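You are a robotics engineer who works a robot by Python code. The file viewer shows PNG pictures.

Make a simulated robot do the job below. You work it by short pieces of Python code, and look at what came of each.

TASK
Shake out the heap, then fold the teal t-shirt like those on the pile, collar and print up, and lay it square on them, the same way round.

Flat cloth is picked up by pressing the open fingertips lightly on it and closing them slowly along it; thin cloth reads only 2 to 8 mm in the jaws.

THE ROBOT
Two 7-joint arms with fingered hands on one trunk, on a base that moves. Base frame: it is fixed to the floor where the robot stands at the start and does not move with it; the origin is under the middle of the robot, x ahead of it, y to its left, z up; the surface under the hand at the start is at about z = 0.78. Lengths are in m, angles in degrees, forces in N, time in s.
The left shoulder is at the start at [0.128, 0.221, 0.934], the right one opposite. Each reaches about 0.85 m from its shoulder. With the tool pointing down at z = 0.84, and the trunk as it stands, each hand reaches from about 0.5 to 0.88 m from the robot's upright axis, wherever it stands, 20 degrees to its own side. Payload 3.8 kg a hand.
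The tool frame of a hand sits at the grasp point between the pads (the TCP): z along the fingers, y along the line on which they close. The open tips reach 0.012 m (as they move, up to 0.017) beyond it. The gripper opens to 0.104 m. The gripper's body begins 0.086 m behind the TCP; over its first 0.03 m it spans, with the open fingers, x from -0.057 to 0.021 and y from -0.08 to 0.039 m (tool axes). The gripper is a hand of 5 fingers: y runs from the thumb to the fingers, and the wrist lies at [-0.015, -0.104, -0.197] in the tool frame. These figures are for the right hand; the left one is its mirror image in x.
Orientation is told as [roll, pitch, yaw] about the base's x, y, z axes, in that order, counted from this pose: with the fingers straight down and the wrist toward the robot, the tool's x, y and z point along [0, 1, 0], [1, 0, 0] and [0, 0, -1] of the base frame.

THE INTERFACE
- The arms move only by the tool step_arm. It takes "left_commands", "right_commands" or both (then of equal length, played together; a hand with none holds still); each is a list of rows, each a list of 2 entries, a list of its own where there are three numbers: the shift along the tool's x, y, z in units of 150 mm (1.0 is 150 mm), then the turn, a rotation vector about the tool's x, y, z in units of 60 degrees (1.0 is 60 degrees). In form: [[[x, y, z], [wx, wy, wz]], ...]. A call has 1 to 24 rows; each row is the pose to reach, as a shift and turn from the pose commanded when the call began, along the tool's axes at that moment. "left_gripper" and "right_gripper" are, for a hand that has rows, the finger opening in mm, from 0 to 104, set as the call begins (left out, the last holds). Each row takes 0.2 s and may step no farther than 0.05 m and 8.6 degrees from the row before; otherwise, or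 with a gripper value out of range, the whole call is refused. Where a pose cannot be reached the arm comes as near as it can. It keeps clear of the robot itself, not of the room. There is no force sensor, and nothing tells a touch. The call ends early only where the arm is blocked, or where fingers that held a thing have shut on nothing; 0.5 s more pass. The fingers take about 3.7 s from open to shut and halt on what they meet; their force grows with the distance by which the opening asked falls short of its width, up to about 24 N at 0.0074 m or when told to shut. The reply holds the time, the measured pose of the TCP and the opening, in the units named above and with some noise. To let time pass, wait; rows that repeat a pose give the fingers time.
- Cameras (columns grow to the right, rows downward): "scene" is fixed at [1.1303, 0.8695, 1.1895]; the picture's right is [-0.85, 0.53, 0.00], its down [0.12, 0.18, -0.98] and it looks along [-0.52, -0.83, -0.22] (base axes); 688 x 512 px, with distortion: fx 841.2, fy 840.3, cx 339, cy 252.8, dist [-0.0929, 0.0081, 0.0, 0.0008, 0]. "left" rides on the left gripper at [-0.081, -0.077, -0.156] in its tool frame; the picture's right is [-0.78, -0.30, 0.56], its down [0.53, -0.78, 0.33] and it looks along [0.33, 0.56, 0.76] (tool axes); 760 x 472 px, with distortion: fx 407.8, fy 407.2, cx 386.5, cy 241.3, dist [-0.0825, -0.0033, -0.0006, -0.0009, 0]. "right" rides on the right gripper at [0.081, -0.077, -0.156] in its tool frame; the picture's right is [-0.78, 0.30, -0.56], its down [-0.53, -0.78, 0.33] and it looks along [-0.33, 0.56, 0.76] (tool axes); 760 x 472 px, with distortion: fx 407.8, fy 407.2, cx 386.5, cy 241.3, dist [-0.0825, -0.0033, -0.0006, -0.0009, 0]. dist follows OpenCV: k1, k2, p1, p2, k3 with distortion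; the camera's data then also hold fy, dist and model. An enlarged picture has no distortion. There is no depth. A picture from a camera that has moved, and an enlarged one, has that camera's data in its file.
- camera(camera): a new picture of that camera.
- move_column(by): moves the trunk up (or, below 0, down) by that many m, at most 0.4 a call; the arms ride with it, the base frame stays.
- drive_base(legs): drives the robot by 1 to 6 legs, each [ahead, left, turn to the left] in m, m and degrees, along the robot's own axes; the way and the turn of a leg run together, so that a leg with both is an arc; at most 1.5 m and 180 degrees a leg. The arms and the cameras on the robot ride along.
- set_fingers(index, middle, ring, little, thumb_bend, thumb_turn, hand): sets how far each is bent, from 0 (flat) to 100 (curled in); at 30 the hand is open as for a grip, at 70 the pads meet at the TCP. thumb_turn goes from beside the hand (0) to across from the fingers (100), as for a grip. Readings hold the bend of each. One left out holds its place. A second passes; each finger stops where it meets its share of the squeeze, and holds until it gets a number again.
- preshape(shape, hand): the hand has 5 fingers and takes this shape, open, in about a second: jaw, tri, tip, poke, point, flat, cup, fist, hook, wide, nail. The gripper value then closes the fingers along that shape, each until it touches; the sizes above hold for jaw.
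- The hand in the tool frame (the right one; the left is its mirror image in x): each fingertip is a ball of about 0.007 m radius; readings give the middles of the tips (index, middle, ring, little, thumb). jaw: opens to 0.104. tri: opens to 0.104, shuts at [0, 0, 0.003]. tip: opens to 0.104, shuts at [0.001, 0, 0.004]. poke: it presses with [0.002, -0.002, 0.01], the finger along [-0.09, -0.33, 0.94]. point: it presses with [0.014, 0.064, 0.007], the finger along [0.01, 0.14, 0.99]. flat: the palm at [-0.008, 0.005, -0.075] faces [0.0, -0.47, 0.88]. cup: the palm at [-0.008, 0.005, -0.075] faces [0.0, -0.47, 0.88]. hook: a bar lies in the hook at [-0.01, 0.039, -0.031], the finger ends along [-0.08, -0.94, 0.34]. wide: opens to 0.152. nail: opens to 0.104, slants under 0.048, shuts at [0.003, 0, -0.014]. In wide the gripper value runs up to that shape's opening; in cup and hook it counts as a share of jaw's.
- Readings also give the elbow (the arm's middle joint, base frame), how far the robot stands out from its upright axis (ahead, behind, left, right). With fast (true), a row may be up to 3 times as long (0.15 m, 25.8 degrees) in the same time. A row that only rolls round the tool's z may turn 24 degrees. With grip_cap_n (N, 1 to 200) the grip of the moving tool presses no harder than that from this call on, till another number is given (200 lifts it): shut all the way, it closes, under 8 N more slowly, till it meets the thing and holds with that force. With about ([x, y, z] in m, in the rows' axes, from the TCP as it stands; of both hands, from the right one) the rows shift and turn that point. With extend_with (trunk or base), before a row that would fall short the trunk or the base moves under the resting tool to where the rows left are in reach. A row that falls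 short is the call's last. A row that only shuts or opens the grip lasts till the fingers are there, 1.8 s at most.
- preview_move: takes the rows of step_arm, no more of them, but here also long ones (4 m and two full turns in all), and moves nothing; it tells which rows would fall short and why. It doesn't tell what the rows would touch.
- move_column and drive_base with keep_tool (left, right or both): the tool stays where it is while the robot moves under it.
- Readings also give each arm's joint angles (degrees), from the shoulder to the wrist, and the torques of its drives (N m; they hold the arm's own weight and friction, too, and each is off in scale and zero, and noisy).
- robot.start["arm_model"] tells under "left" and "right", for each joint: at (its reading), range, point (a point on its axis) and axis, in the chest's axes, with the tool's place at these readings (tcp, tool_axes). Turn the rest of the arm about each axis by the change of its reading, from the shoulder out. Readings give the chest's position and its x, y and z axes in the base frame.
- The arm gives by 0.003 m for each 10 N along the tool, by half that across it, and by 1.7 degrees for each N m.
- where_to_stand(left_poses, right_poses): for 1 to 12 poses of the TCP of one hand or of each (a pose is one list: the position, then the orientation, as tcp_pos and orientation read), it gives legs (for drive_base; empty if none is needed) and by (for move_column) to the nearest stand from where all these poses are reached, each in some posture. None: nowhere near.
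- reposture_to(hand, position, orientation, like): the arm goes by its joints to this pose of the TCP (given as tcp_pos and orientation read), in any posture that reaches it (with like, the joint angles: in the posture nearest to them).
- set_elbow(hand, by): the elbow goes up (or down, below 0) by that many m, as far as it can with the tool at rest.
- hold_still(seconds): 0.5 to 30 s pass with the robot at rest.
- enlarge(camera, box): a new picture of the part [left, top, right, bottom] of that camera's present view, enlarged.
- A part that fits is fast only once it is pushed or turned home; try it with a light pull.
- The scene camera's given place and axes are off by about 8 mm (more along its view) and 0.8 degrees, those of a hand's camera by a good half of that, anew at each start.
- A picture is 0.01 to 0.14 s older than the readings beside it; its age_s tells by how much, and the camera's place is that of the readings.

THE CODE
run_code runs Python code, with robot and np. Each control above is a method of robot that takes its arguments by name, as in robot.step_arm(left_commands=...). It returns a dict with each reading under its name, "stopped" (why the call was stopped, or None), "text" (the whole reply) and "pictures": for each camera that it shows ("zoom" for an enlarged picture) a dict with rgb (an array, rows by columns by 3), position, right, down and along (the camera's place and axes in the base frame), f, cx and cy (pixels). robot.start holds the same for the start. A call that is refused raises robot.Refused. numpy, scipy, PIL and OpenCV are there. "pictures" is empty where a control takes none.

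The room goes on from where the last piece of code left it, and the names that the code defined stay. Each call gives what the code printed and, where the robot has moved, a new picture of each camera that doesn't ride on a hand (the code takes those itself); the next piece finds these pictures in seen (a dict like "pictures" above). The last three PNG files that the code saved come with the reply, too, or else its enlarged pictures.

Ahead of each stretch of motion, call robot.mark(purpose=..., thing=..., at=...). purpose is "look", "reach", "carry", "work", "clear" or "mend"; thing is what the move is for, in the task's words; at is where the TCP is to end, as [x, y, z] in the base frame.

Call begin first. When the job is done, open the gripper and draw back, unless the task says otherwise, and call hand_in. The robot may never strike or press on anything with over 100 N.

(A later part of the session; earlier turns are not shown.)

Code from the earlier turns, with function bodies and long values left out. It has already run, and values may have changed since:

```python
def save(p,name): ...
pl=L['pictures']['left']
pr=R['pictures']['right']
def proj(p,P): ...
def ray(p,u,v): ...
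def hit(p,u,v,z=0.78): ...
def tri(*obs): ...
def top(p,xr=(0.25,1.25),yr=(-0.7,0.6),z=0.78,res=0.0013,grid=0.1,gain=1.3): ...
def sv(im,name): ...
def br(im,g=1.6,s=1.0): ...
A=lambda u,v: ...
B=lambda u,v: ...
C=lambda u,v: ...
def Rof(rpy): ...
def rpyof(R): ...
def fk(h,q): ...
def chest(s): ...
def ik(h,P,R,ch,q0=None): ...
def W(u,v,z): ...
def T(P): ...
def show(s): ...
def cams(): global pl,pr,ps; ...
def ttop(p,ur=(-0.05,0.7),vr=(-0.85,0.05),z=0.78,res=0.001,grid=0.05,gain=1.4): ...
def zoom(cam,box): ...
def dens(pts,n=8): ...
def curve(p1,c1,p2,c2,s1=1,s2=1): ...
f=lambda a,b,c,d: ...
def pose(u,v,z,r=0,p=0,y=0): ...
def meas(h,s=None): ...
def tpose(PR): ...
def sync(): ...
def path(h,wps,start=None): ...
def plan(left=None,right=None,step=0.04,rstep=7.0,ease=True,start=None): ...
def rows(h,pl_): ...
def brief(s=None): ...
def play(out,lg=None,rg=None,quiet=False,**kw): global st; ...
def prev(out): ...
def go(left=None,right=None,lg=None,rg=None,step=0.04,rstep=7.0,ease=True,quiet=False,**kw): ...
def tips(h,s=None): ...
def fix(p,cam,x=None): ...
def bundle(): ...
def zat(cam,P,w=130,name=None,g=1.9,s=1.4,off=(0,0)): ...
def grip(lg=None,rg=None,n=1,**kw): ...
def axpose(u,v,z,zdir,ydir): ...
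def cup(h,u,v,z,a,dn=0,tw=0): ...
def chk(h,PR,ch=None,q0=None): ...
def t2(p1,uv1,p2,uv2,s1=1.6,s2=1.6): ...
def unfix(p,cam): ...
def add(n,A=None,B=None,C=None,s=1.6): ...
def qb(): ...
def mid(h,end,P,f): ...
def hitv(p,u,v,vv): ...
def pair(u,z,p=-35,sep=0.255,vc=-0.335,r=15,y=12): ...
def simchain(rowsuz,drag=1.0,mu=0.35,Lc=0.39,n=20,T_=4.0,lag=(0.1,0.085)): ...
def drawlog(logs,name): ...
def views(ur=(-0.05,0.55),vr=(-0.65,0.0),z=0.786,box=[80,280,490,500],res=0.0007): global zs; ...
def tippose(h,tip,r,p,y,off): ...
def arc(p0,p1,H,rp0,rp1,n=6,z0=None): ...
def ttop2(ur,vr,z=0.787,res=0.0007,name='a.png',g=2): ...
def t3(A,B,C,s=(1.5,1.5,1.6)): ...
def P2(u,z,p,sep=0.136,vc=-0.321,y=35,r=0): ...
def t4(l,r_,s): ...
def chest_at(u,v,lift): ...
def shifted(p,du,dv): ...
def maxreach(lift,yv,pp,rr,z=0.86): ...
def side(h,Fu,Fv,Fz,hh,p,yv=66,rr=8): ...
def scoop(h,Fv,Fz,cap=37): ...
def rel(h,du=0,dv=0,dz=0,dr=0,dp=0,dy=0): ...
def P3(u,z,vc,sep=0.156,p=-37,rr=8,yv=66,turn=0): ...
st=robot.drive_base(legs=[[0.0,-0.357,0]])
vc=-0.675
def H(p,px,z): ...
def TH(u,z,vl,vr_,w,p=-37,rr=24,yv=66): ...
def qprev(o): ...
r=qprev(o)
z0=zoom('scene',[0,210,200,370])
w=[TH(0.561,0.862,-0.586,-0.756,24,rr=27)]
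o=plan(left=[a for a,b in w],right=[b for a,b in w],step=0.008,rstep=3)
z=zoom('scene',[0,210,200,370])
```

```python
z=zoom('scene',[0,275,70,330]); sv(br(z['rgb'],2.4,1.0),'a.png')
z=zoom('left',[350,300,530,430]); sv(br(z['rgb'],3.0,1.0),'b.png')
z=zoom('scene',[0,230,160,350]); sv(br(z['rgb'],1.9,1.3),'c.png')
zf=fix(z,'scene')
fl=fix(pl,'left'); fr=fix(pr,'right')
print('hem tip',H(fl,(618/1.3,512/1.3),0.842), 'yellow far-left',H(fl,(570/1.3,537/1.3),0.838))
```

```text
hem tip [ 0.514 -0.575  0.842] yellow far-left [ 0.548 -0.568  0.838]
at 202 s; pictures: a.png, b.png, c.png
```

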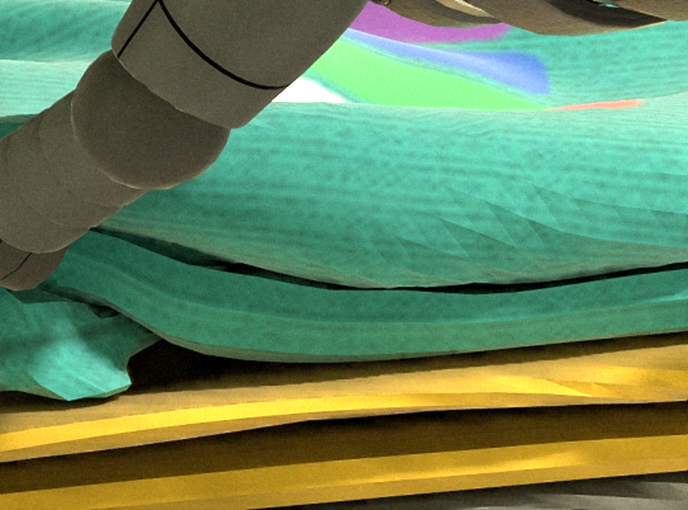

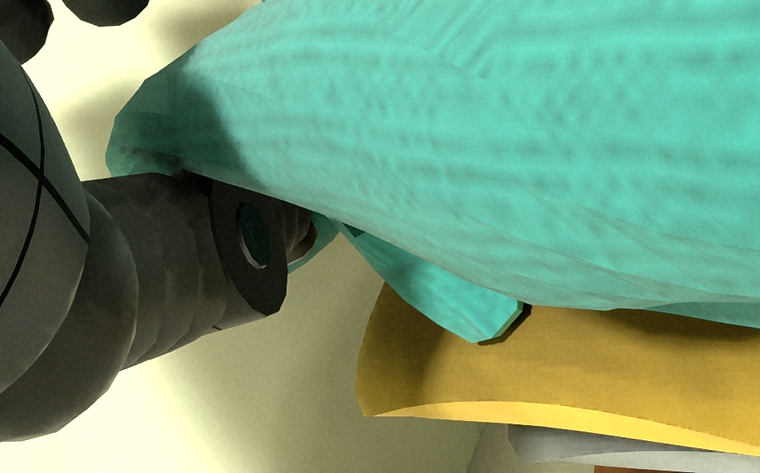

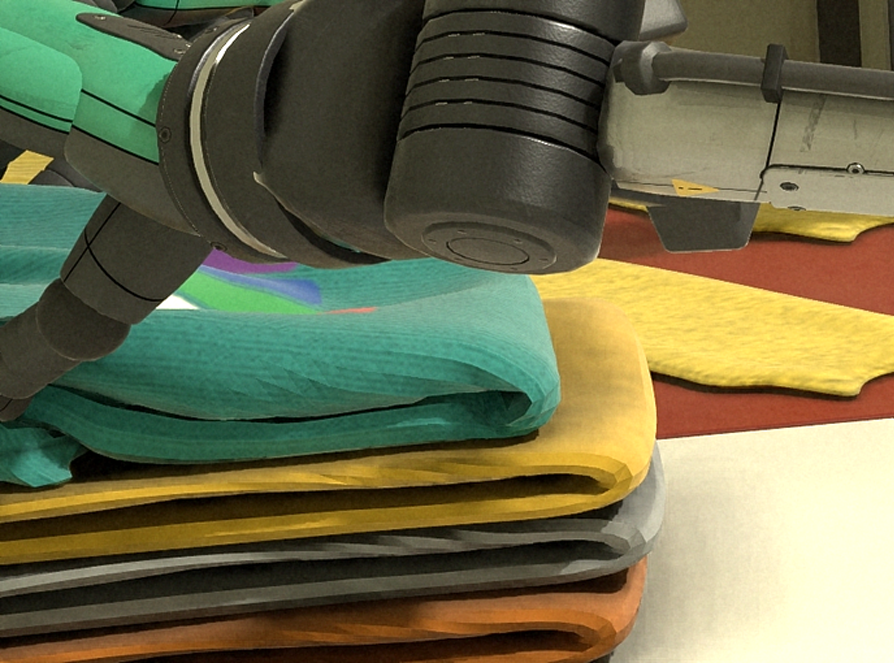

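```python
def campic(h,PR):
    P,R=PR; s=1 if h=='right' else -1
    base=pr if h=='right' else pl
    P0,R0=meas(h)
    q=dict(base); M=R@R0.T
    q['position']=P+M@(np.array(base['position'])-P0)
    for k in ('right','down','along'): q[k]=M@np.array(base[k])
    return q
C=[W(u,v,0.86) for u,v in ((0.38,-0.57),(0.38,-0.775),(0.61,-0.775),(0.61,-0.57))]
for (u,z,p,sep,r,y) in [(0.42,0.98,-10,0.26,0,30),(0.42,0.98,-15,0.26,0,40),(0.40,0.97,-15,0.28,0,30)]:
    a=pose(u,vc+sep/2,z,r,p,-y); b=pose(u,vc-sep/2,z,-r,p,y)
    for h,x in (('left',a),('right',b)):
        q=campic(h,x); print(h,np.round(T(q['position']),3),np.round(proj(q,np.array(C))).tolist(),np.round(proj(q,x[0])))
    w=[TH(0.560,0.858,-0.572,-0.770,36,rr=27),TH(0.557,0.858,-0.548,-0.798,45,rr=26),TH(0.54,0.895,-0.535,-0.812,45,rr=22),(a,b)]
    o=plan(left=[a for a,b in w],right=[b for a,b in w],step=0.02,rstep=6)
    r_=qprev(o); print(len(o['left']),r_['text'][:200])
```

```text
left [ 0.289 -0.564  1.12 ] [[566.0, 381.0], [726.0, 116.0], [479.0, 87.0], [367.0, 246.0]] [386. 317.]
right [ 0.29  -0.787  1.119] [[38.0, 108.0], [199.0, 373.0], [401.0, 241.0], [289.0, 82.0]] [384. 315.]
13 every row is in reach
left fingertips at the last pose, as now bent (base frame): [[0.825, -0.277, 0.979], [0.837, -0.264, 0.979], [0.848, -0.253, 0.983], [0.858, -0.24, 0.995], [0.801, -0.246, 0.973]
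left [ 0.279 -0.534  1.111] [[572.0, 382.0], [679.0, 121.0], [451.0, 130.0], [357.0, 287.0]] [386. 317.]
right [ 0.28  -0.817  1.11 ] [[86.0, 113.0], [193.0, 374.0], [411.0, 281.0], [317.0, 125.0]] [384. 315.]
13 every row is in reach
left fingertips at the last pose, as now bent (base frame): [[0.822, -0.278, 0.981], [0.836, -0.268, 0.981], [0.848, -0.258, 0.985], [0.86, -0.247, 0.997], [0.804, -0.244, 0.972]
left [ 0.259 -0.549  1.101] [[549.0, 359.0], [711.0, 107.0], [481.0, 94.0], [368.0, 242.0]] [386. 317.]
right [ 0.26  -0.802  1.1  ] [[53.0, 99.0], [215.0, 351.0], [400.0, 236.0], [287.0, 88.0]] [384. 315.]
14 every row is in reach
left fingertips at the last pose, as now bent (base frame): [[0.808, -0.262, 0.971], [0.82, -0.25, 0.971], [0.831, -0.238, 0.975], [0.84, -0.225, 0.987], [0.785, -0.232, 0.962]]
at 202 s; pictures: scene
```

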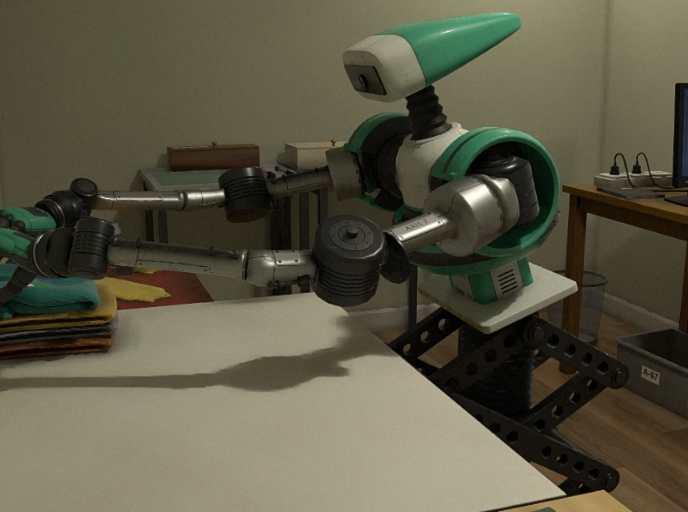

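```python
w=[TH(0.560,0.858,-0.574,-0.768,36,rr=27),TH(0.556,0.858,-0.550,-0.795,45,rr=26),TH(0.548,0.866,-0.535,-0.812,45,rr=24)]
o=plan(left=[a for a,b in w],right=[b for a,b in w],step=0.011,rstep=4)
robot.mark(purpose='clear',thing='folded teal t-shirt',at=[float(x) for x in W(0.555,vc,0.885)])
play(o,lg=45,rg=45)
cams()
z=zoom('scene',[0,210,200,370]); sv(br(z['rgb'],1.8,1.5),'a.png')
sv(br(pl['rgb'],2.0,1.3),'b.png'); sv(br(pr['rgb'],2.0,1.3),'c.png')
pl_side,pr_side=pl,pr
```

```text
t 204.1 stopped None trunk [-0.099, 0.357] base [0.1009, -0.2348, -13.6]
  left [  0.556  -0.556   0.887  24.2   -37.    -66.   ] w 0.0442 q [94, 26, -56, 44, 121, -40, -81] elb [ 0.09 -0.36  0.94]
  right [  0.556  -0.791   0.886 -24.1   -36.9    66.   ] w 0.043 q [94, 24, -59, 45, 120, -37, -78] elb [ 0.09 -1.01  0.94]
at 204 s; pictures: scene, a.png, b.png, c.png
```

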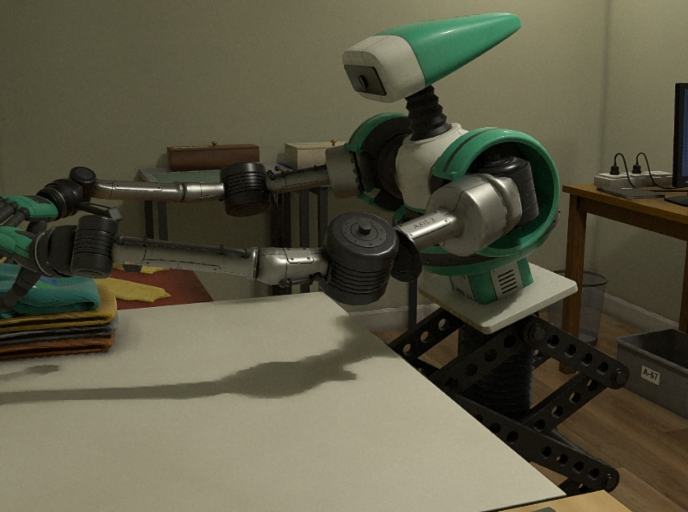

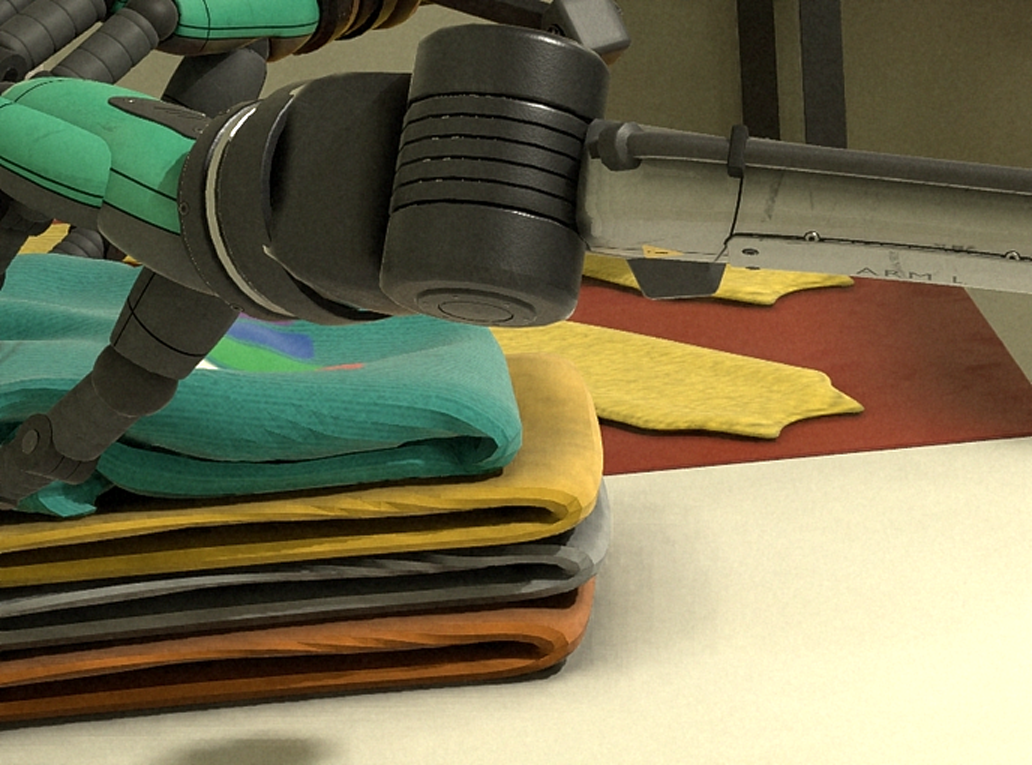

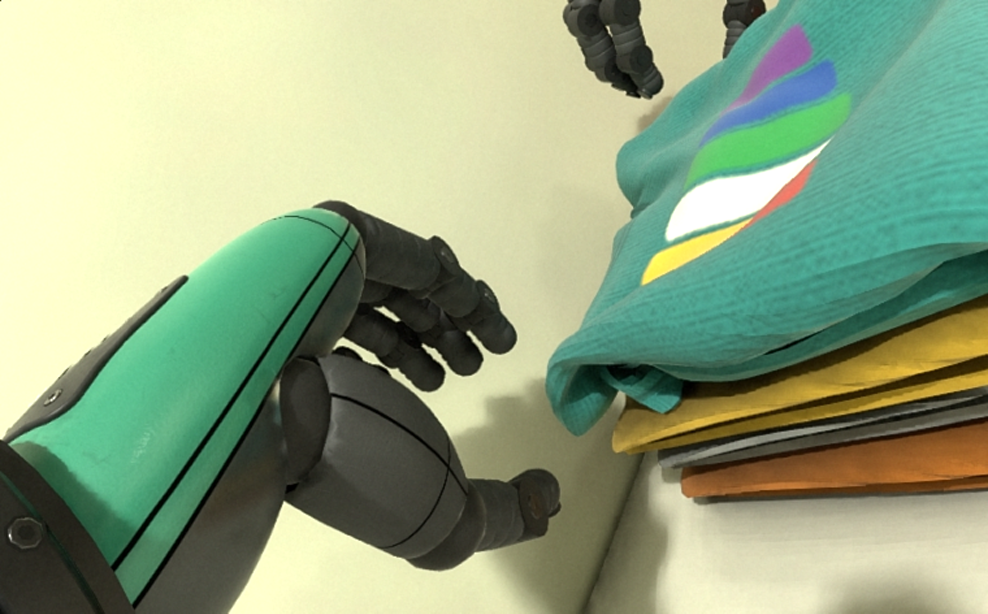

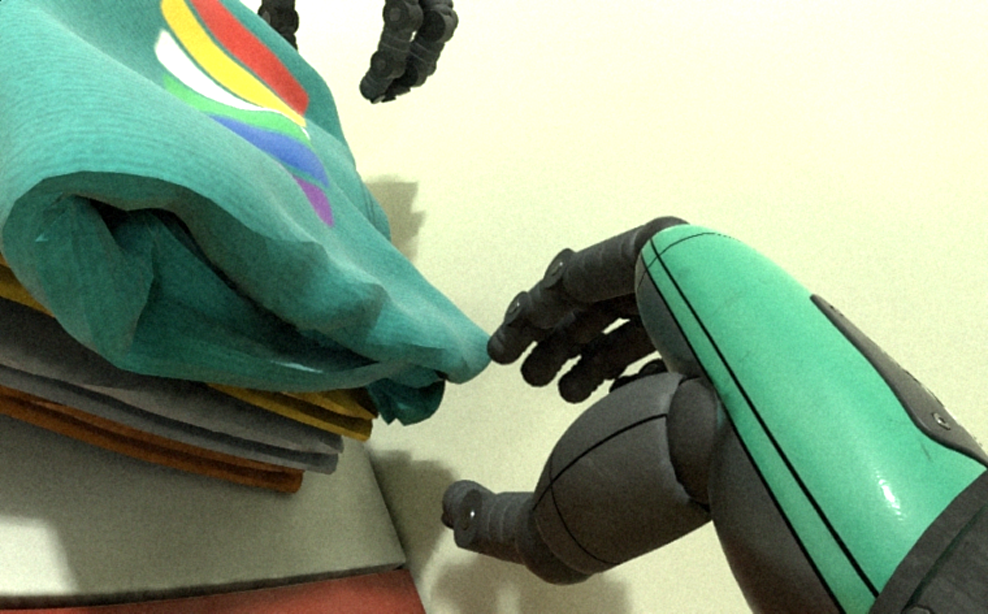

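```python
z=zoom('left',[400,230,600,380]); sv(br(z['rgb'],2.8,1.2),'a.png')
z=zoom('right',[200,220,400,370]); sv(br(z['rgb'],2.6,1.2),'b.png')
z=zoom('right',[0,100,320,340]); sv(br(z['rgb'],2.6,1.2),'c.png')
```

```text
at 204 s; pictures: a.png, b.png, c.png
```

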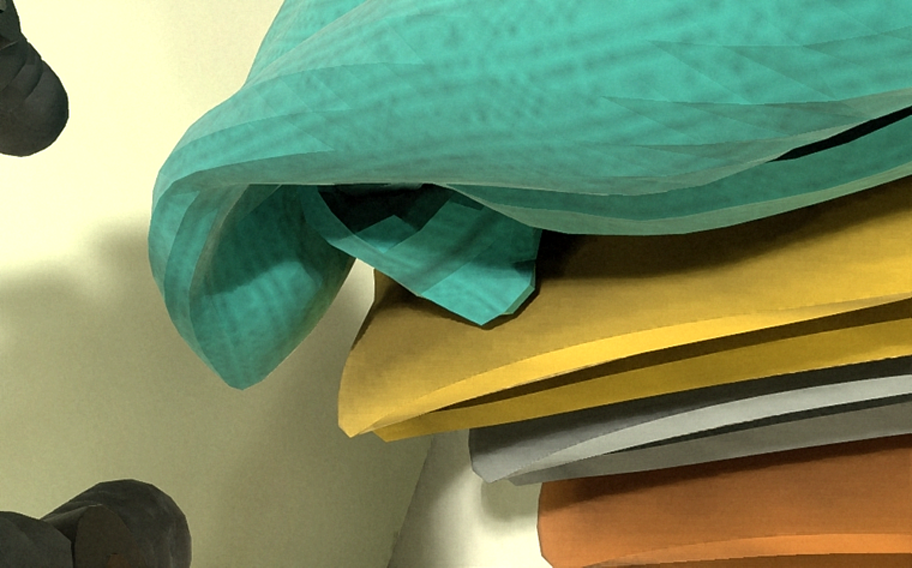

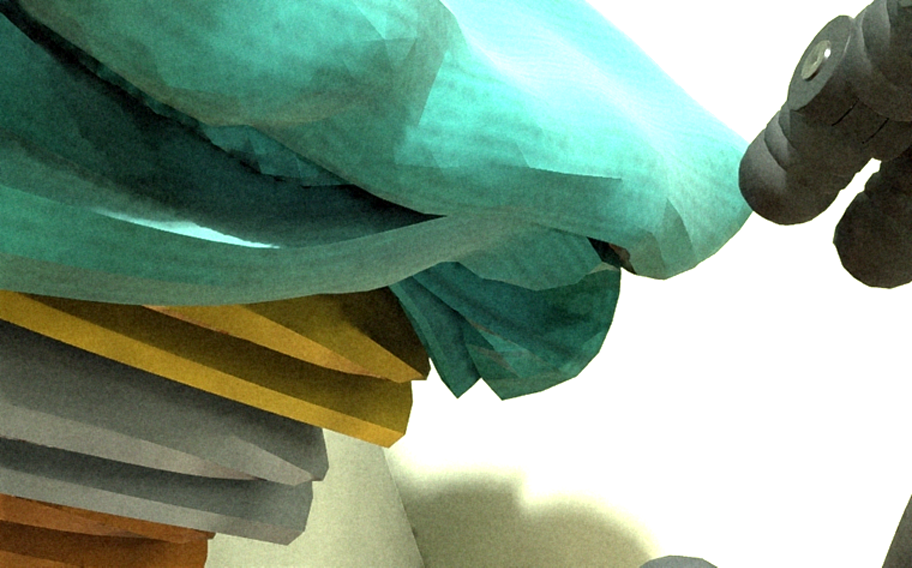

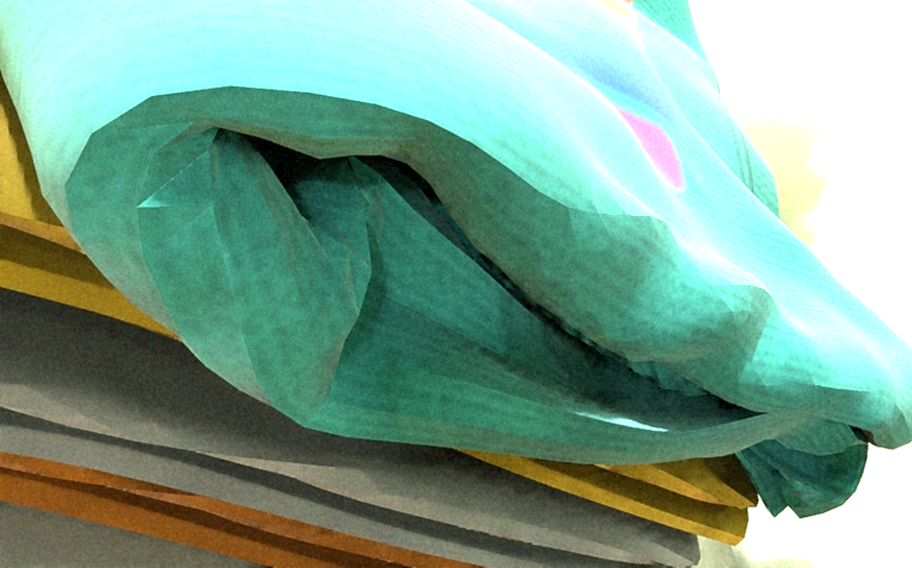

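```python
a=pose(0.41,vc+0.13,0.975,0,-12,-32); b=pose(0.41,vc-0.13,0.975,0,-12,32)
w=[TH(0.53,0.905,-0.53,-0.817,45,rr=20),(a,b)]
o=plan(left=[a for a,b in w],right=[b for a,b in w],step=0.025,rstep=6)
r=qprev(o); print(r['text'][:30],len(o['left']))
if r['text'].startswith('every row'):
    robot.mark(purpose='reach',thing='fold of the teal t-shirt',at=[float(x) for x in W(0.41,vc,0.975)])
    play(o,lg=50,rg=50)
cams()
ttop2((0.33,0.66),(-0.83,-0.52),z=0.86,res=0.0006)
sv(br(pl['rgb'],2.0,1.3),'b.png'); sv(br(pr['rgb'],2.0,1.3),'c.png')
pl_top,pr_top=pl,pr
```

```text
every row is in reach
left fin 9
t 207.1 stopped None trunk [-0.099, 0.357] base [0.1009, -0.2348, -13.6]
  left [  0.409  -0.545   0.975   0.    -12.1   -31.9  ] w 0.049 q [121, 47, -83, 86, 90, -58, 10] elb [ 0.04 -0.28  1.05]
  right [  0.41   -0.805   0.975   0.    -12.3    31.9  ] w 0.0492 q [125, 43, -88, 85, 90, -55, 14] elb [ 0.04 -1.09  1.07]
at 207 s; pictures: scene, a.png, b.png, c.png
```

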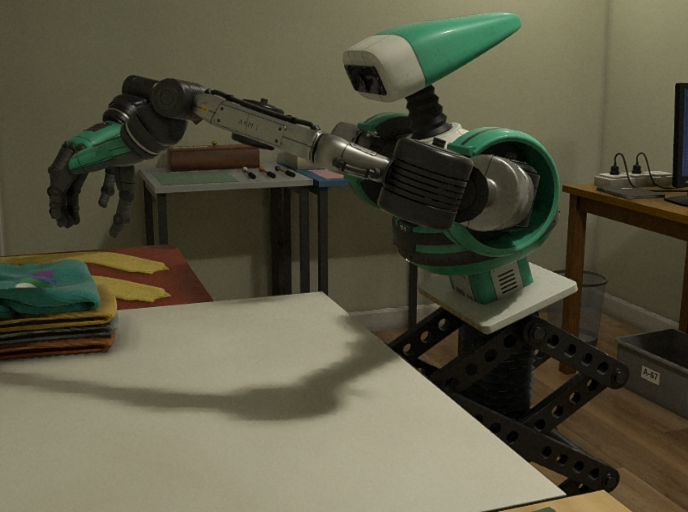

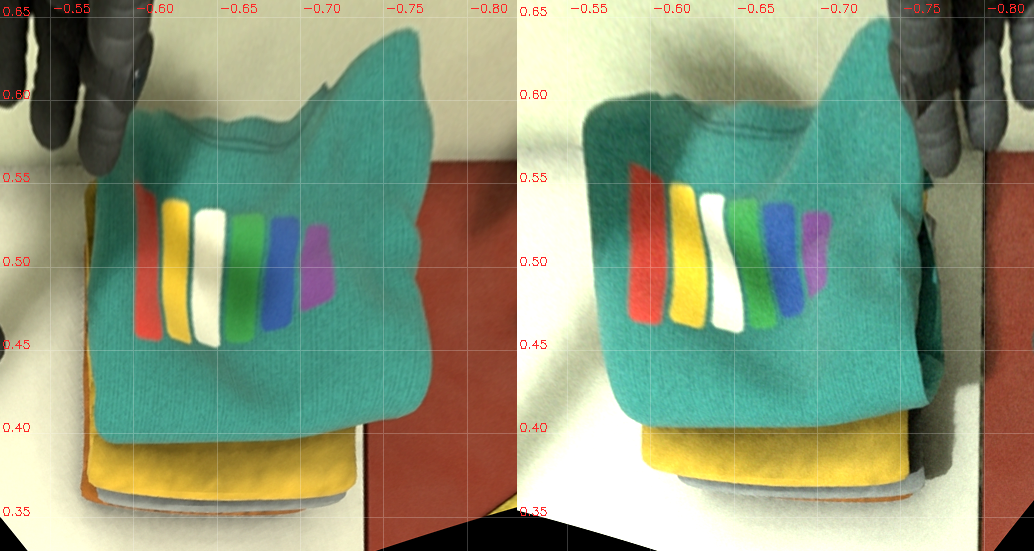

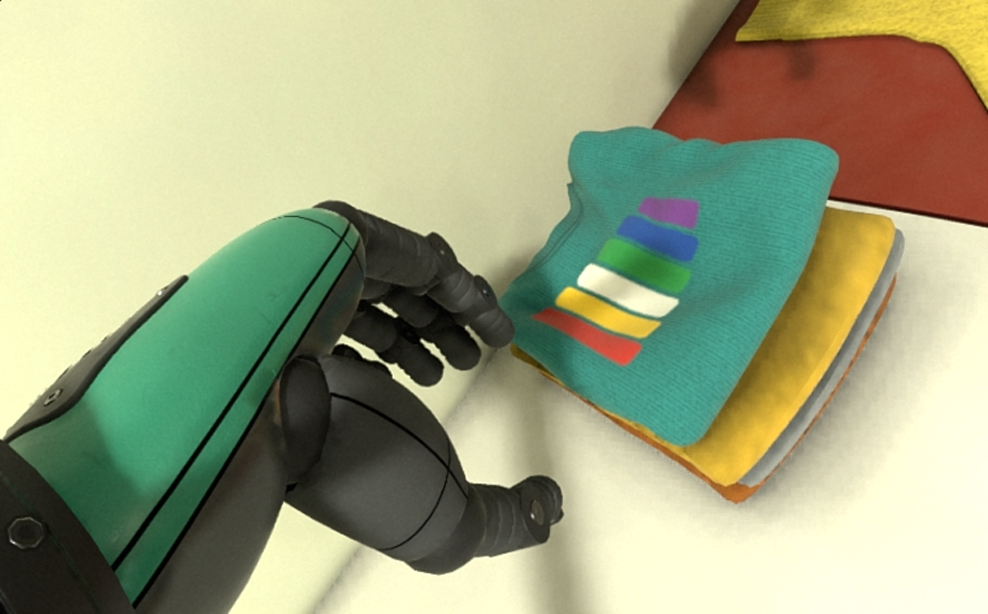

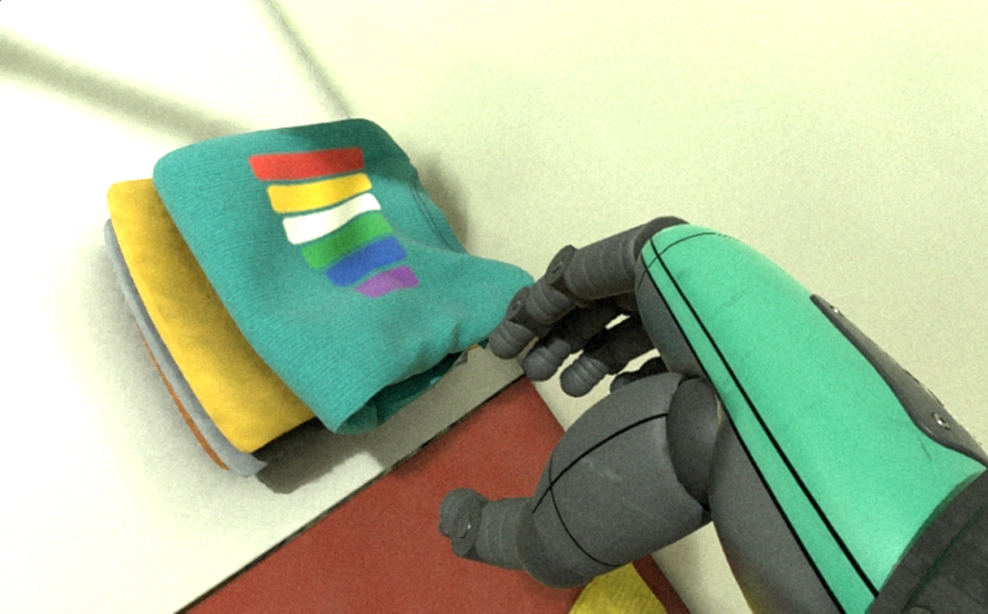

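```python
zl=zoom('left',[370,80,720,400]); zr=zoom('right',[60,70,440,390]); zs=zoom('scene',[0,235,160,365])
print(zl['rgb'].shape,zr['rgb'].shape,zs['rgb'].shape)
sv(br(zl['rgb'],2.0,1.4),'a.png'); sv(br(zr['rgb'],2.0,1.4),'b.png'); sv(br(zs['rgb'],1.9,1.4),'c.png')
```

```text
(473, 760, 3) (473, 760, 3) (510, 688, 3)
at 207 s; pictures: a.png, b.png, c.png
```

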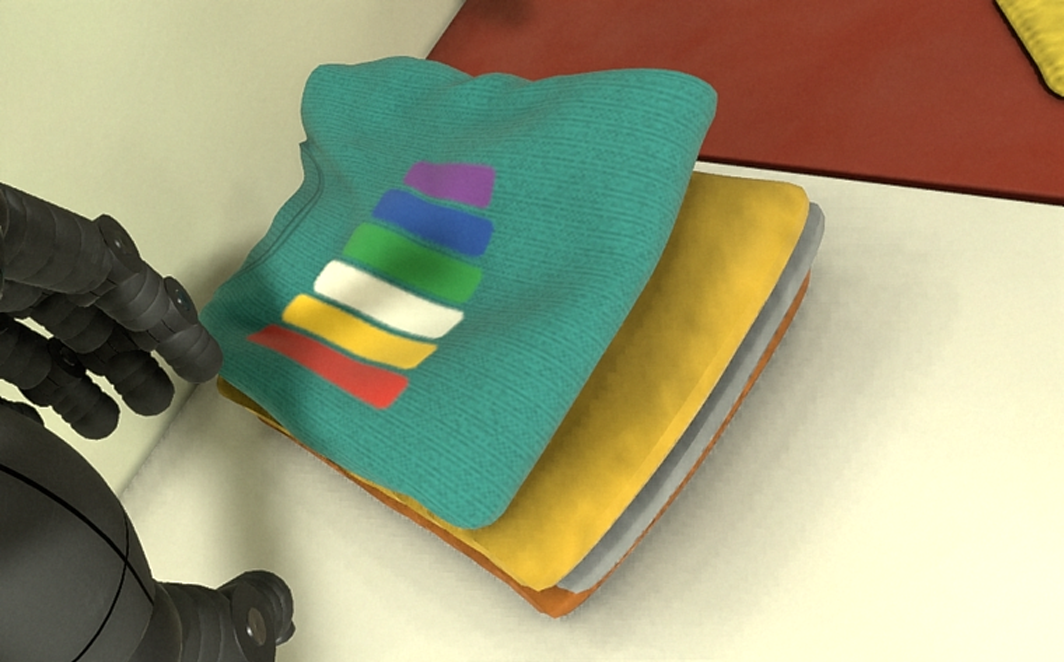

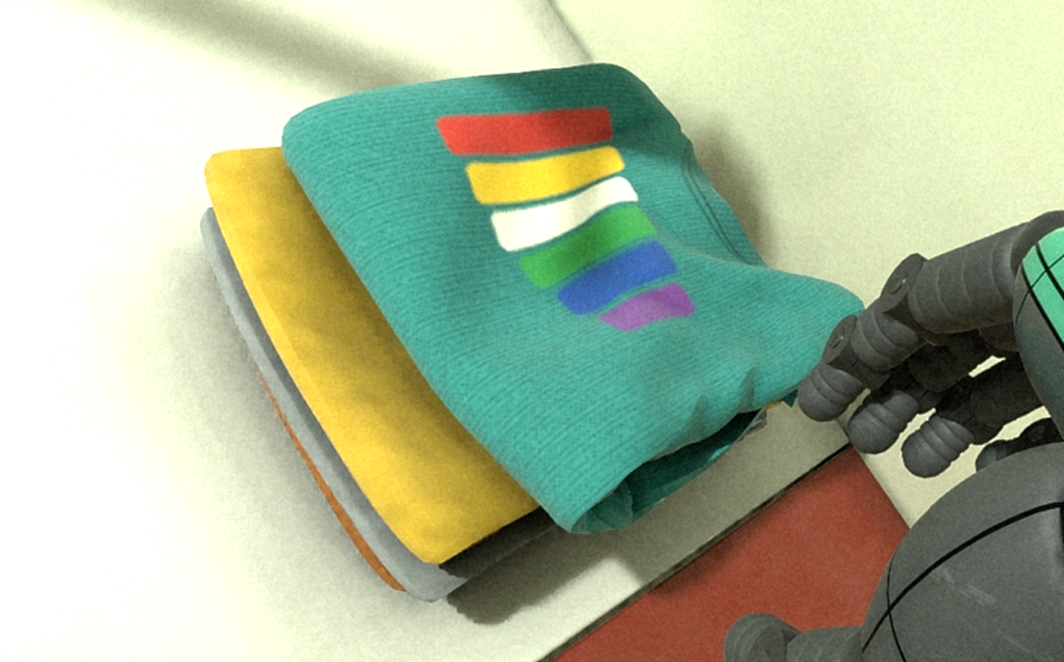

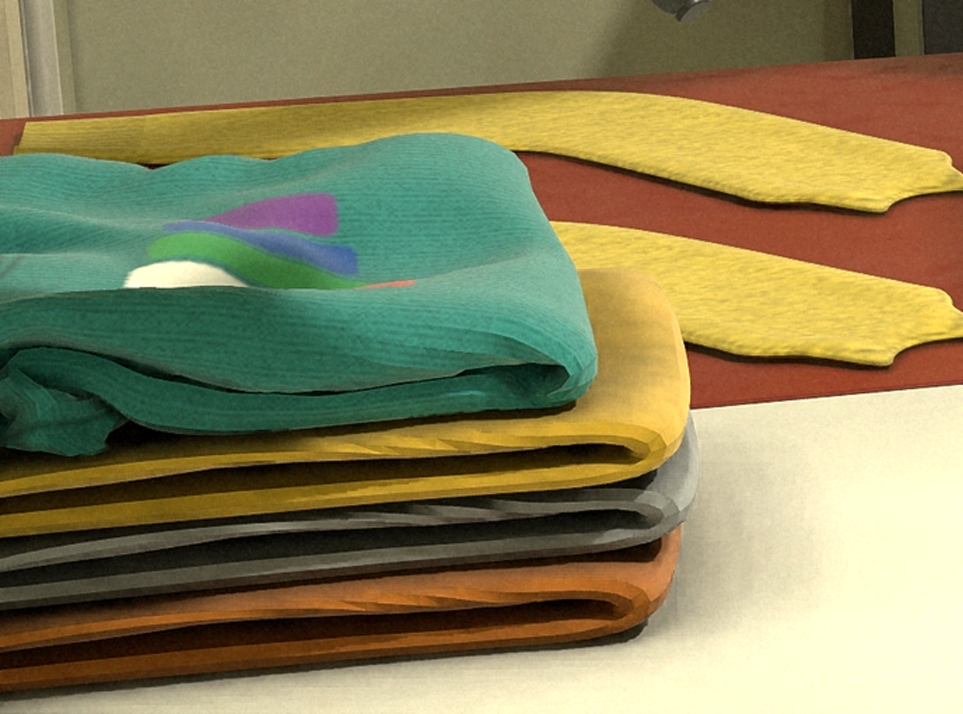

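```python
L,Rr,S=fix(zl,'left'),fix(zr,'right'),fix(zs,'scene')
k=1.4
def t3(*obs):
    X,e=tri(*[(p,x/k,y/k) for p,(x,y) in obs]); return np.round(T(X),3),e
feat={'red near-left':((387,408),(437,120),None),'red near-right':((409,381),(453,153),(413,283)),'red far-left':((248,337),(609,109),None),
'purple near-left':((492,207),(600,319),(336,234)),'purple near-right':((496,169),(627,331),(333,194)),'blue near-left':((484,254),(558,294),(357,274)),'purple far-left':((405,180),(677,283),None),
'yellow NL corner':((540,588),(208,160),(655,445)),'yellow NR corner':((803,190),(432,560),(640,272)),'teal NR':((712,88),(572,525),(512,152)),'teal NL':((480,527),(285,128),(585,375)),'right shoulder':((315,70),(860,300),None)}
for n,(a,b,c) in feat.items():
    print(n,'LR',*t3((L,a),(Rr,b)), ('RS',*t3((Rr,b),(S,c))) if c else '')
# fold silhouette in the right camera at assumed heights
for px in [(285,135),(310,205),(370,295),(420,375),(470,435),(520,487),(570,528)]:
    print(px,[np.round(T(hit(Rr,px[0]/k,px[1]/k,z)),3).tolist() for z in (0.855,0.87)])
print('yellow edge')
for px in [(206,175),(245,285),(300,390),(360,485),(425,560)]:
    print(px,[np.round(T(hit(Rr,px[0]/k,px[1]/k,z)),3).tolist() for z in (0.83,)])
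```

```text
red near-left LR [ 0.454 -0.601  0.872] [0.0047 0.0047] 
red near-right LR [ 0.454 -0.615  0.869] [0.0043 0.0043] ('RS', array([ 0.457, -0.617,  0.876]), array([0.0018, 0.0018]))
red far-left LR [ 0.545 -0.6    0.87 ] [0.0043 0.0043] 
purple near-left LR [ 0.472 -0.699  0.865] [0.0044 0.0044] ('RS', array([ 0.476, -0.7  ,  0.871]), array([0.0022, 0.0022]))
purple near-right LR [ 0.473 -0.712  0.875] [0.0037 0.0037] ('RS', array([ 0.476, -0.712,  0.88 ]), array([0.0021, 0.0021]))
blue near-left LR [ 0.467 -0.681  0.858] [0.0043 0.0043] ('RS', array([ 0.471, -0.681,  0.863]), array([0.0021, 0.0021]))
purple far-left LR [ 0.514 -0.698  0.874] [0.0032 0.0032] 
yellow NL corner LR [ 0.389 -0.576  0.83 ] [0.0054 0.0054] ('RS', array([ 0.396, -0.579,  0.835]), array([0.0034, 0.0034]))
yellow NR corner LR [ 0.382 -0.75   0.834] [0.0028 0.0028] ('RS', array([ 0.388, -0.751,  0.84 ]), array([0.0043, 0.0043]))
teal NR LR [ 0.415 -0.767  0.865] [0.0019 0.0019] ('RS', array([ 0.42 , -0.768,  0.874]), array([0.0069, 0.0069]))
teal NL LR [ 0.409 -0.582  0.851] [0.0058 0.0058] ('RS', array([ 0.415, -0.584,  0.856]), array([0.0015, 0.0015]))
right shoulder LR [ 0.603 -0.744  0.888] [0.0025 0.0025] 
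(285, 135) [[0.412, -0.586, 0.855], [0.404, -0.598, 0.87]]
(310, 205) [[0.405, -0.618, 0.855], [0.398, -0.628, 0.87]]
(370, 295) [[0.406, -0.658, 0.855], [0.399, -0.666, 0.87]]
(420, 375) [[0.406, -0.693, 0.855], [0.398, -0.698, 0.87]]
(470, 435) [[0.409, -0.72, 0.855], [0.402, -0.724, 0.87]]
(520, 487) [[0.414, -0.744, 0.855], [0.406, -0.747, 0.87]]
(570, 528) [[0.422, -0.766, 0.855], [0.413, -0.768, 0.87]]
yellow edge
(206, 175) [[0.391, -0.582, 0.83]]
(245, 285) [[0.382, -0.63, 0.83]]
(300, 390) [[0.38, -0.674, 0.83]]
(360, 485) [[0.38, -0.714, 0.83]]
(425, 560) [[0.385, -0.748, 0.83]]
at 207 s; pictures: none, as the robot has not moved
```

```python
def TF(ul,ur,z,vl,vr_,w,p=-50,rr=0,yv=22,zr=None):
    out=[]
    for s,u,v,zz in ((1,ul,vl,z),(-1,ur,vr_,z if zr is None else zr)):
        P,R=pose(u,v,zz,s*rr,p,-s*yv)
        out.append((P-R@np.array([0,-(0.008+w/2000),0.004]),R))
    return out
for h in ('left','right'): print(np.round(st[h+'_fingertips'],4))
w=[TF(0.378,0.38,0.885,-0.605,-0.745,50,p=-42),TF(0.386,0.389,0.857,-0.61,-0.738,50)]
o=plan(left=[a for a,b in w],right=[b for a,b in w],step=0.025,rstep=6)
r=qprev(o); print(len(o['left']),r['text'][:900])
print([np.round(tpose(x),3) for x in w[-1]])
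w2=w+[TF(0.414,0.419,0.849,-0.613,-0.735,0),TF(0.39,0.39,0.90,-0.61,-0.732,0),TF(0.375,0.375,0.852,-0.608,-0.73,0)]
r=qprev(plan(left=[a for a,b in w2],right=[b for a,b in w2],step=0.025,rstep=6)); print(r['text'][:300])
```

```text
[[-0.0061  0.0318  0.004 ]
 [ 0.0109  0.0321  0.0035]
 [ 0.0267  0.0332  0.0006]
 [ 0.0426  0.0338 -0.012 ]
 [ 0.0004 -0.0334  0.0021]]
[[ 0.0064  0.0319  0.0044]
 [-0.0109  0.0315  0.0042]
 [-0.0266  0.0329 -0.0009]
 [-0.0423  0.034  -0.012 ]
 [ 0.     -0.0338  0.0032]]
7 every row is in reach
left fingertips at the last pose, as now bent (base frame): [[0.797, -0.343, 0.907], [0.807, -0.33, 0.907], [0.815, -0.315, 0.91], [0.817, -0.297, 0.919], [0.766, -0.314, 0.858]]
right fingertips at the last pose, as now bent (base frame): [[0.78, -0.428, 0.907], [0.783, -0.444, 0.907], [0.783, -0.461, 0.91], [0.776, -0.478, 0.919], [0.739, -0.44, 0.858]]
[array([  0.403,  -0.617,   0.885,  -0.   , -50.   , -22.   ]), array([  0.406,  -0.731,   0.885,   0.   , -50.   ,  22.   ])]
every row is in reach
left fingertips at the last pose, as now bent (base frame): [[0.774, -0.329, 0.883], [0.784, -0.316, 0.883], [0.791, -0.301, 0.886], [0.794, -0.283, 0.894], [0.743, -0.3, 0.833]]
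right fingertips at the last pose, as now bent (base frame): [[0.753, -0.419, 0.883], [0.755, -0.43
at 207 s; pictures: scene
```

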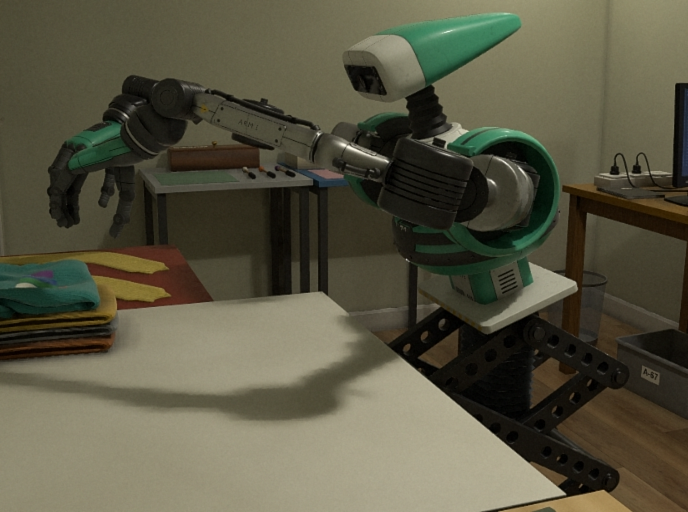

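```python
robot.mark(purpose='reach',thing='fold of the teal t-shirt',at=[float(x) for x in W(0.405,vc,0.885)])
o=plan(left=[a for a,b in w],right=[b for a,b in w],step=0.022,rstep=6)
play(o)
cams()
z=zoom('scene',[20,215,220,365]); sv(br(z['rgb'],1.8,1.5),'a.png')
sv(br(pl['rgb'],2.0,1.3),'b.png'); sv(br(pr['rgb'],2.0,1.3),'c.png')
for h in ('left','right'): print(np.round([T(p) for p in tips(h)],3))
```

```text
t 209.6 stopped None trunk [-0.099, 0.357] base [0.1009, -0.2348, -13.6]
  left [  0.403  -0.616   0.885   0.    -50.    -22.   ] w 0.049 q [90, 53, -80, 113, -8, -37, 87] elb [ 0.01 -0.25  0.94]
  right [  0.405  -0.731   0.885   0.    -50.     22.   ] w 0.0492 q [95, 47, -85, 111, -9, -41, 90] elb [ 0.03 -1.11  0.95]
[[ 0.423 -0.631  0.906]
 [ 0.429 -0.615  0.907]
 [ 0.433 -0.6    0.91 ]
 [ 0.431 -0.581  0.918]
 [ 0.385 -0.608  0.858]]
[[ 0.425 -0.716  0.907]
 [ 0.431 -0.732  0.907]
 [ 0.434 -0.748  0.911]
 [ 0.433 -0.766  0.919]
 [ 0.388 -0.738  0.857]]
at 210 s; pictures: scene, a.png, b.png, c.png
```

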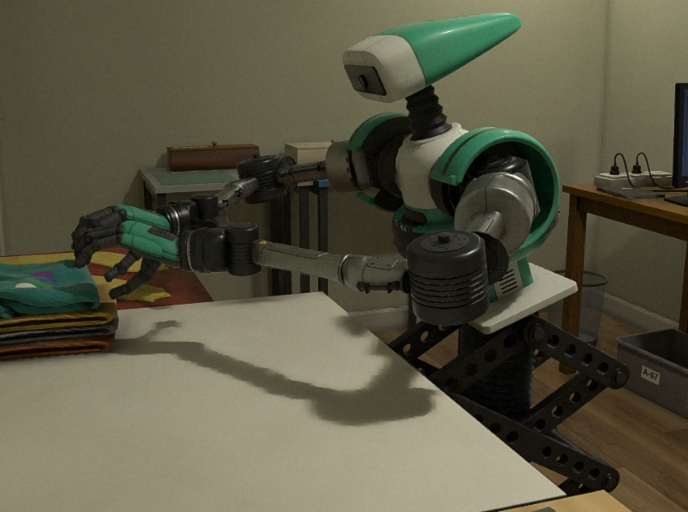

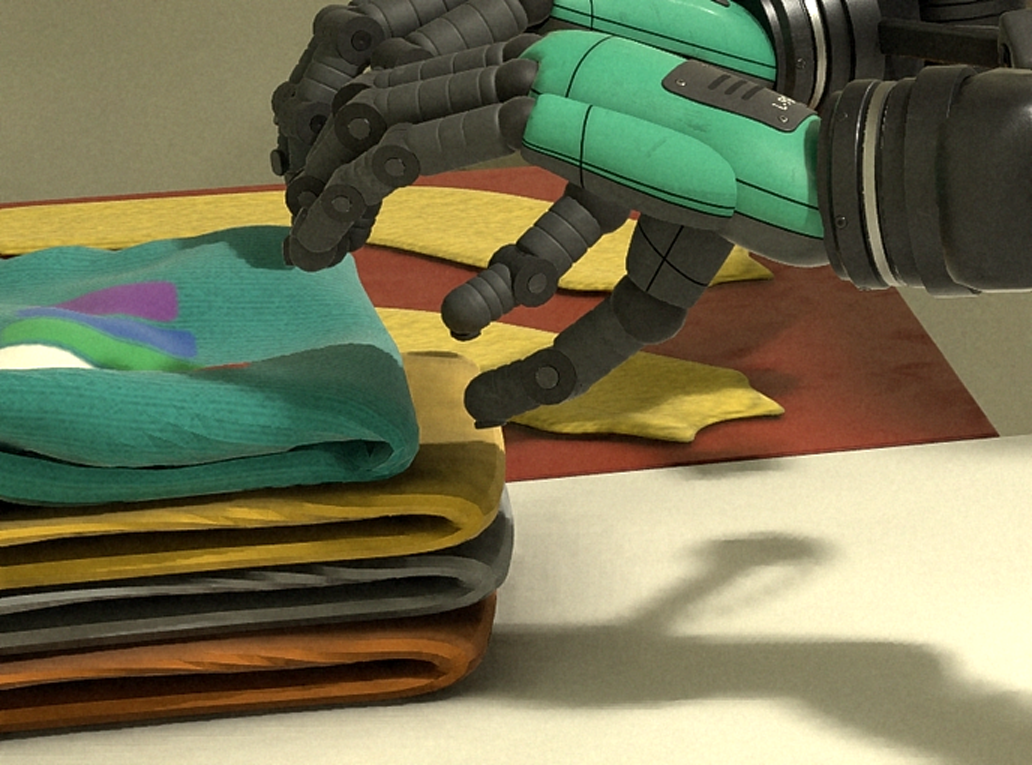

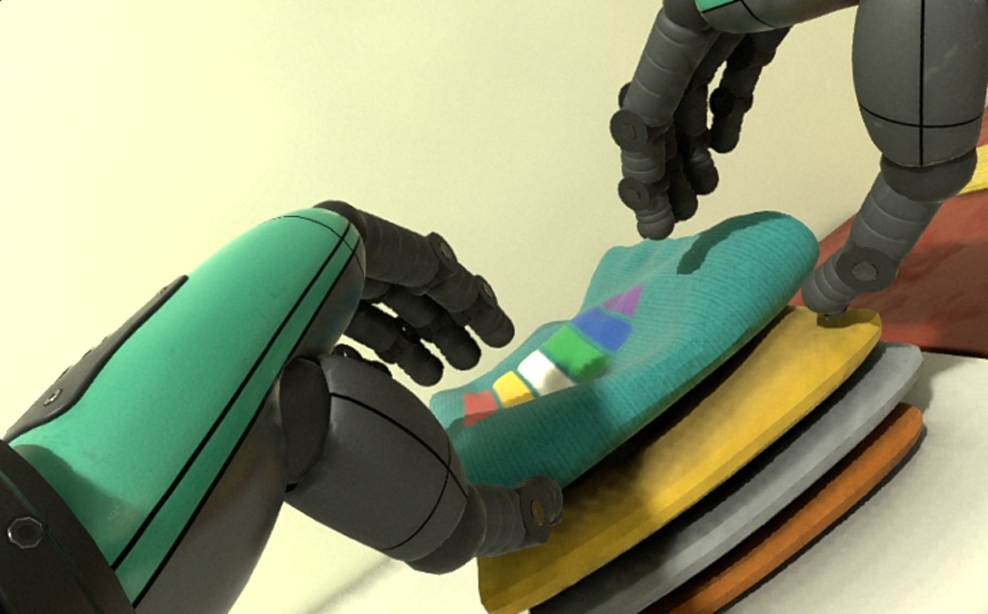

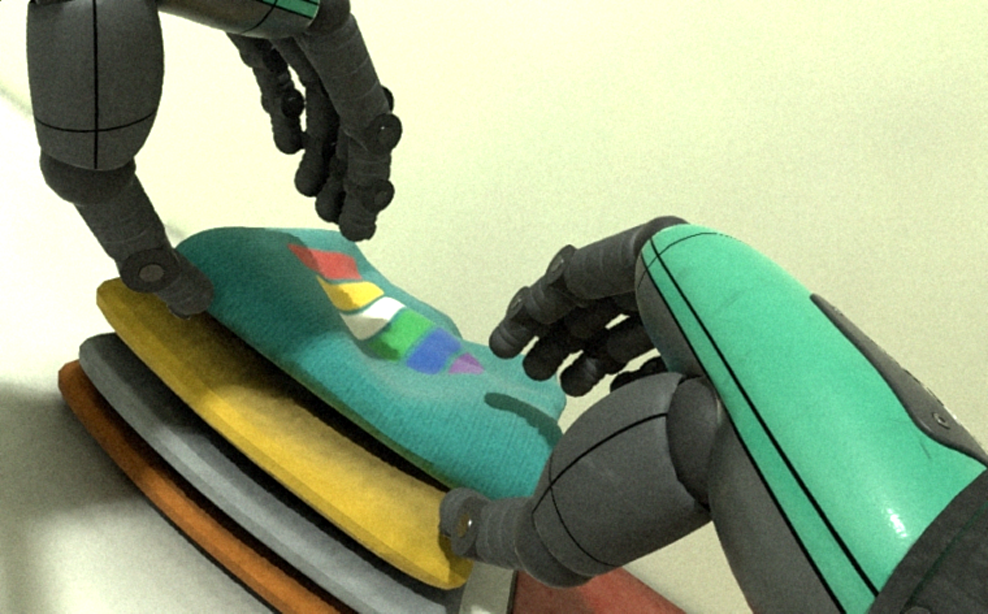

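```python
print([j['range'] for j in robot.start['arm_model']['left']['joints']] if 'joints' in robot.start['arm_model']['left'] else robot.start['arm_model']['left'].keys())
w=[TF(0.393,0.396,0.850,-0.611,-0.736,50,p=-55),TF(0.402,0.406,0.847,-0.612,-0.735,50,p=-57),TF(0.413,0.418,0.847,-0.613,-0.734,50,p=-57)]
o=plan(left=[a for a,b in w],right=[b for a,b in w],step=0.008,rstep=3)
r=qprev(o); print(len(o['left']),r['text'][:400])
if r['text'].startswith('every row'):
    play(o)
cams()
z=zoom('scene',[20,215,220,365]); sv(br(z['rgb'],1.8,1.5),'a.png')
sv(br(pl['rgb'],2.0,1.3),'b.png'); sv(br(pr['rgb'],2.0,1.3),'c.png')
for h in ('left','right'): print(np.round([T(p) for p in tips(h)],3))
```

```text
dict_keys(['at', 'range', 'point', 'axis', 'slides', 'tcp', 'tool_axes'])
5 every row is in reach
left fingertips at the last pose, as now bent (base frame): [[0.818, -0.349, 0.902], [0.828, -0.335, 0.902], [0.835, -0.32, 0.905], [0.836, -0.302, 0.912], [0.792, -0.323, 0.848]]
right fingertips at the last pose, as now bent (base frame): [[0.803, -0.432, 0.901], [0.805, -0.448, 0.901], [0.805, -0.465, 0.905], [0.798, -0.482, 0.912], [0.768, -0.443, 0.847]]
t 211.1 stopped None trunk [-0.099, 0.357] base [0.1009, -0.2348, -13.6]
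  left [  0.426  -0.617   0.877  -0.    -56.8   -22.   ] w 0.0499 q [82, 49, -74, 106, -26, -33, 96] elb [ 0.02 -0.27  0.91]
  right [  0.431  -0.729   0.878   0.2   -57.     21.9  ] w 0.049 q [87, 44, -81, 104, -26, -37, 99] elb [ 0.04 -1.09  0.92]
[[ 0.443 -0.631  0.902]
 [ 0.449 -0.615  0.902]
 [ 0.454 -0.6    0.905]
 [ 0.45  -0.581  0.912]
 [ 0.411 -0.611  0.848]]
[[ 0.448 -0.715  0.902]
 [ 0.454 -0.731  0.902]
 [ 0.457 -0.747  0.906]
 [ 0.455 -0.765  0.913]
 [ 0.417 -0.732  0.85 ]]
at 211 s; pictures: scene, a.png, b.png, c.png
```

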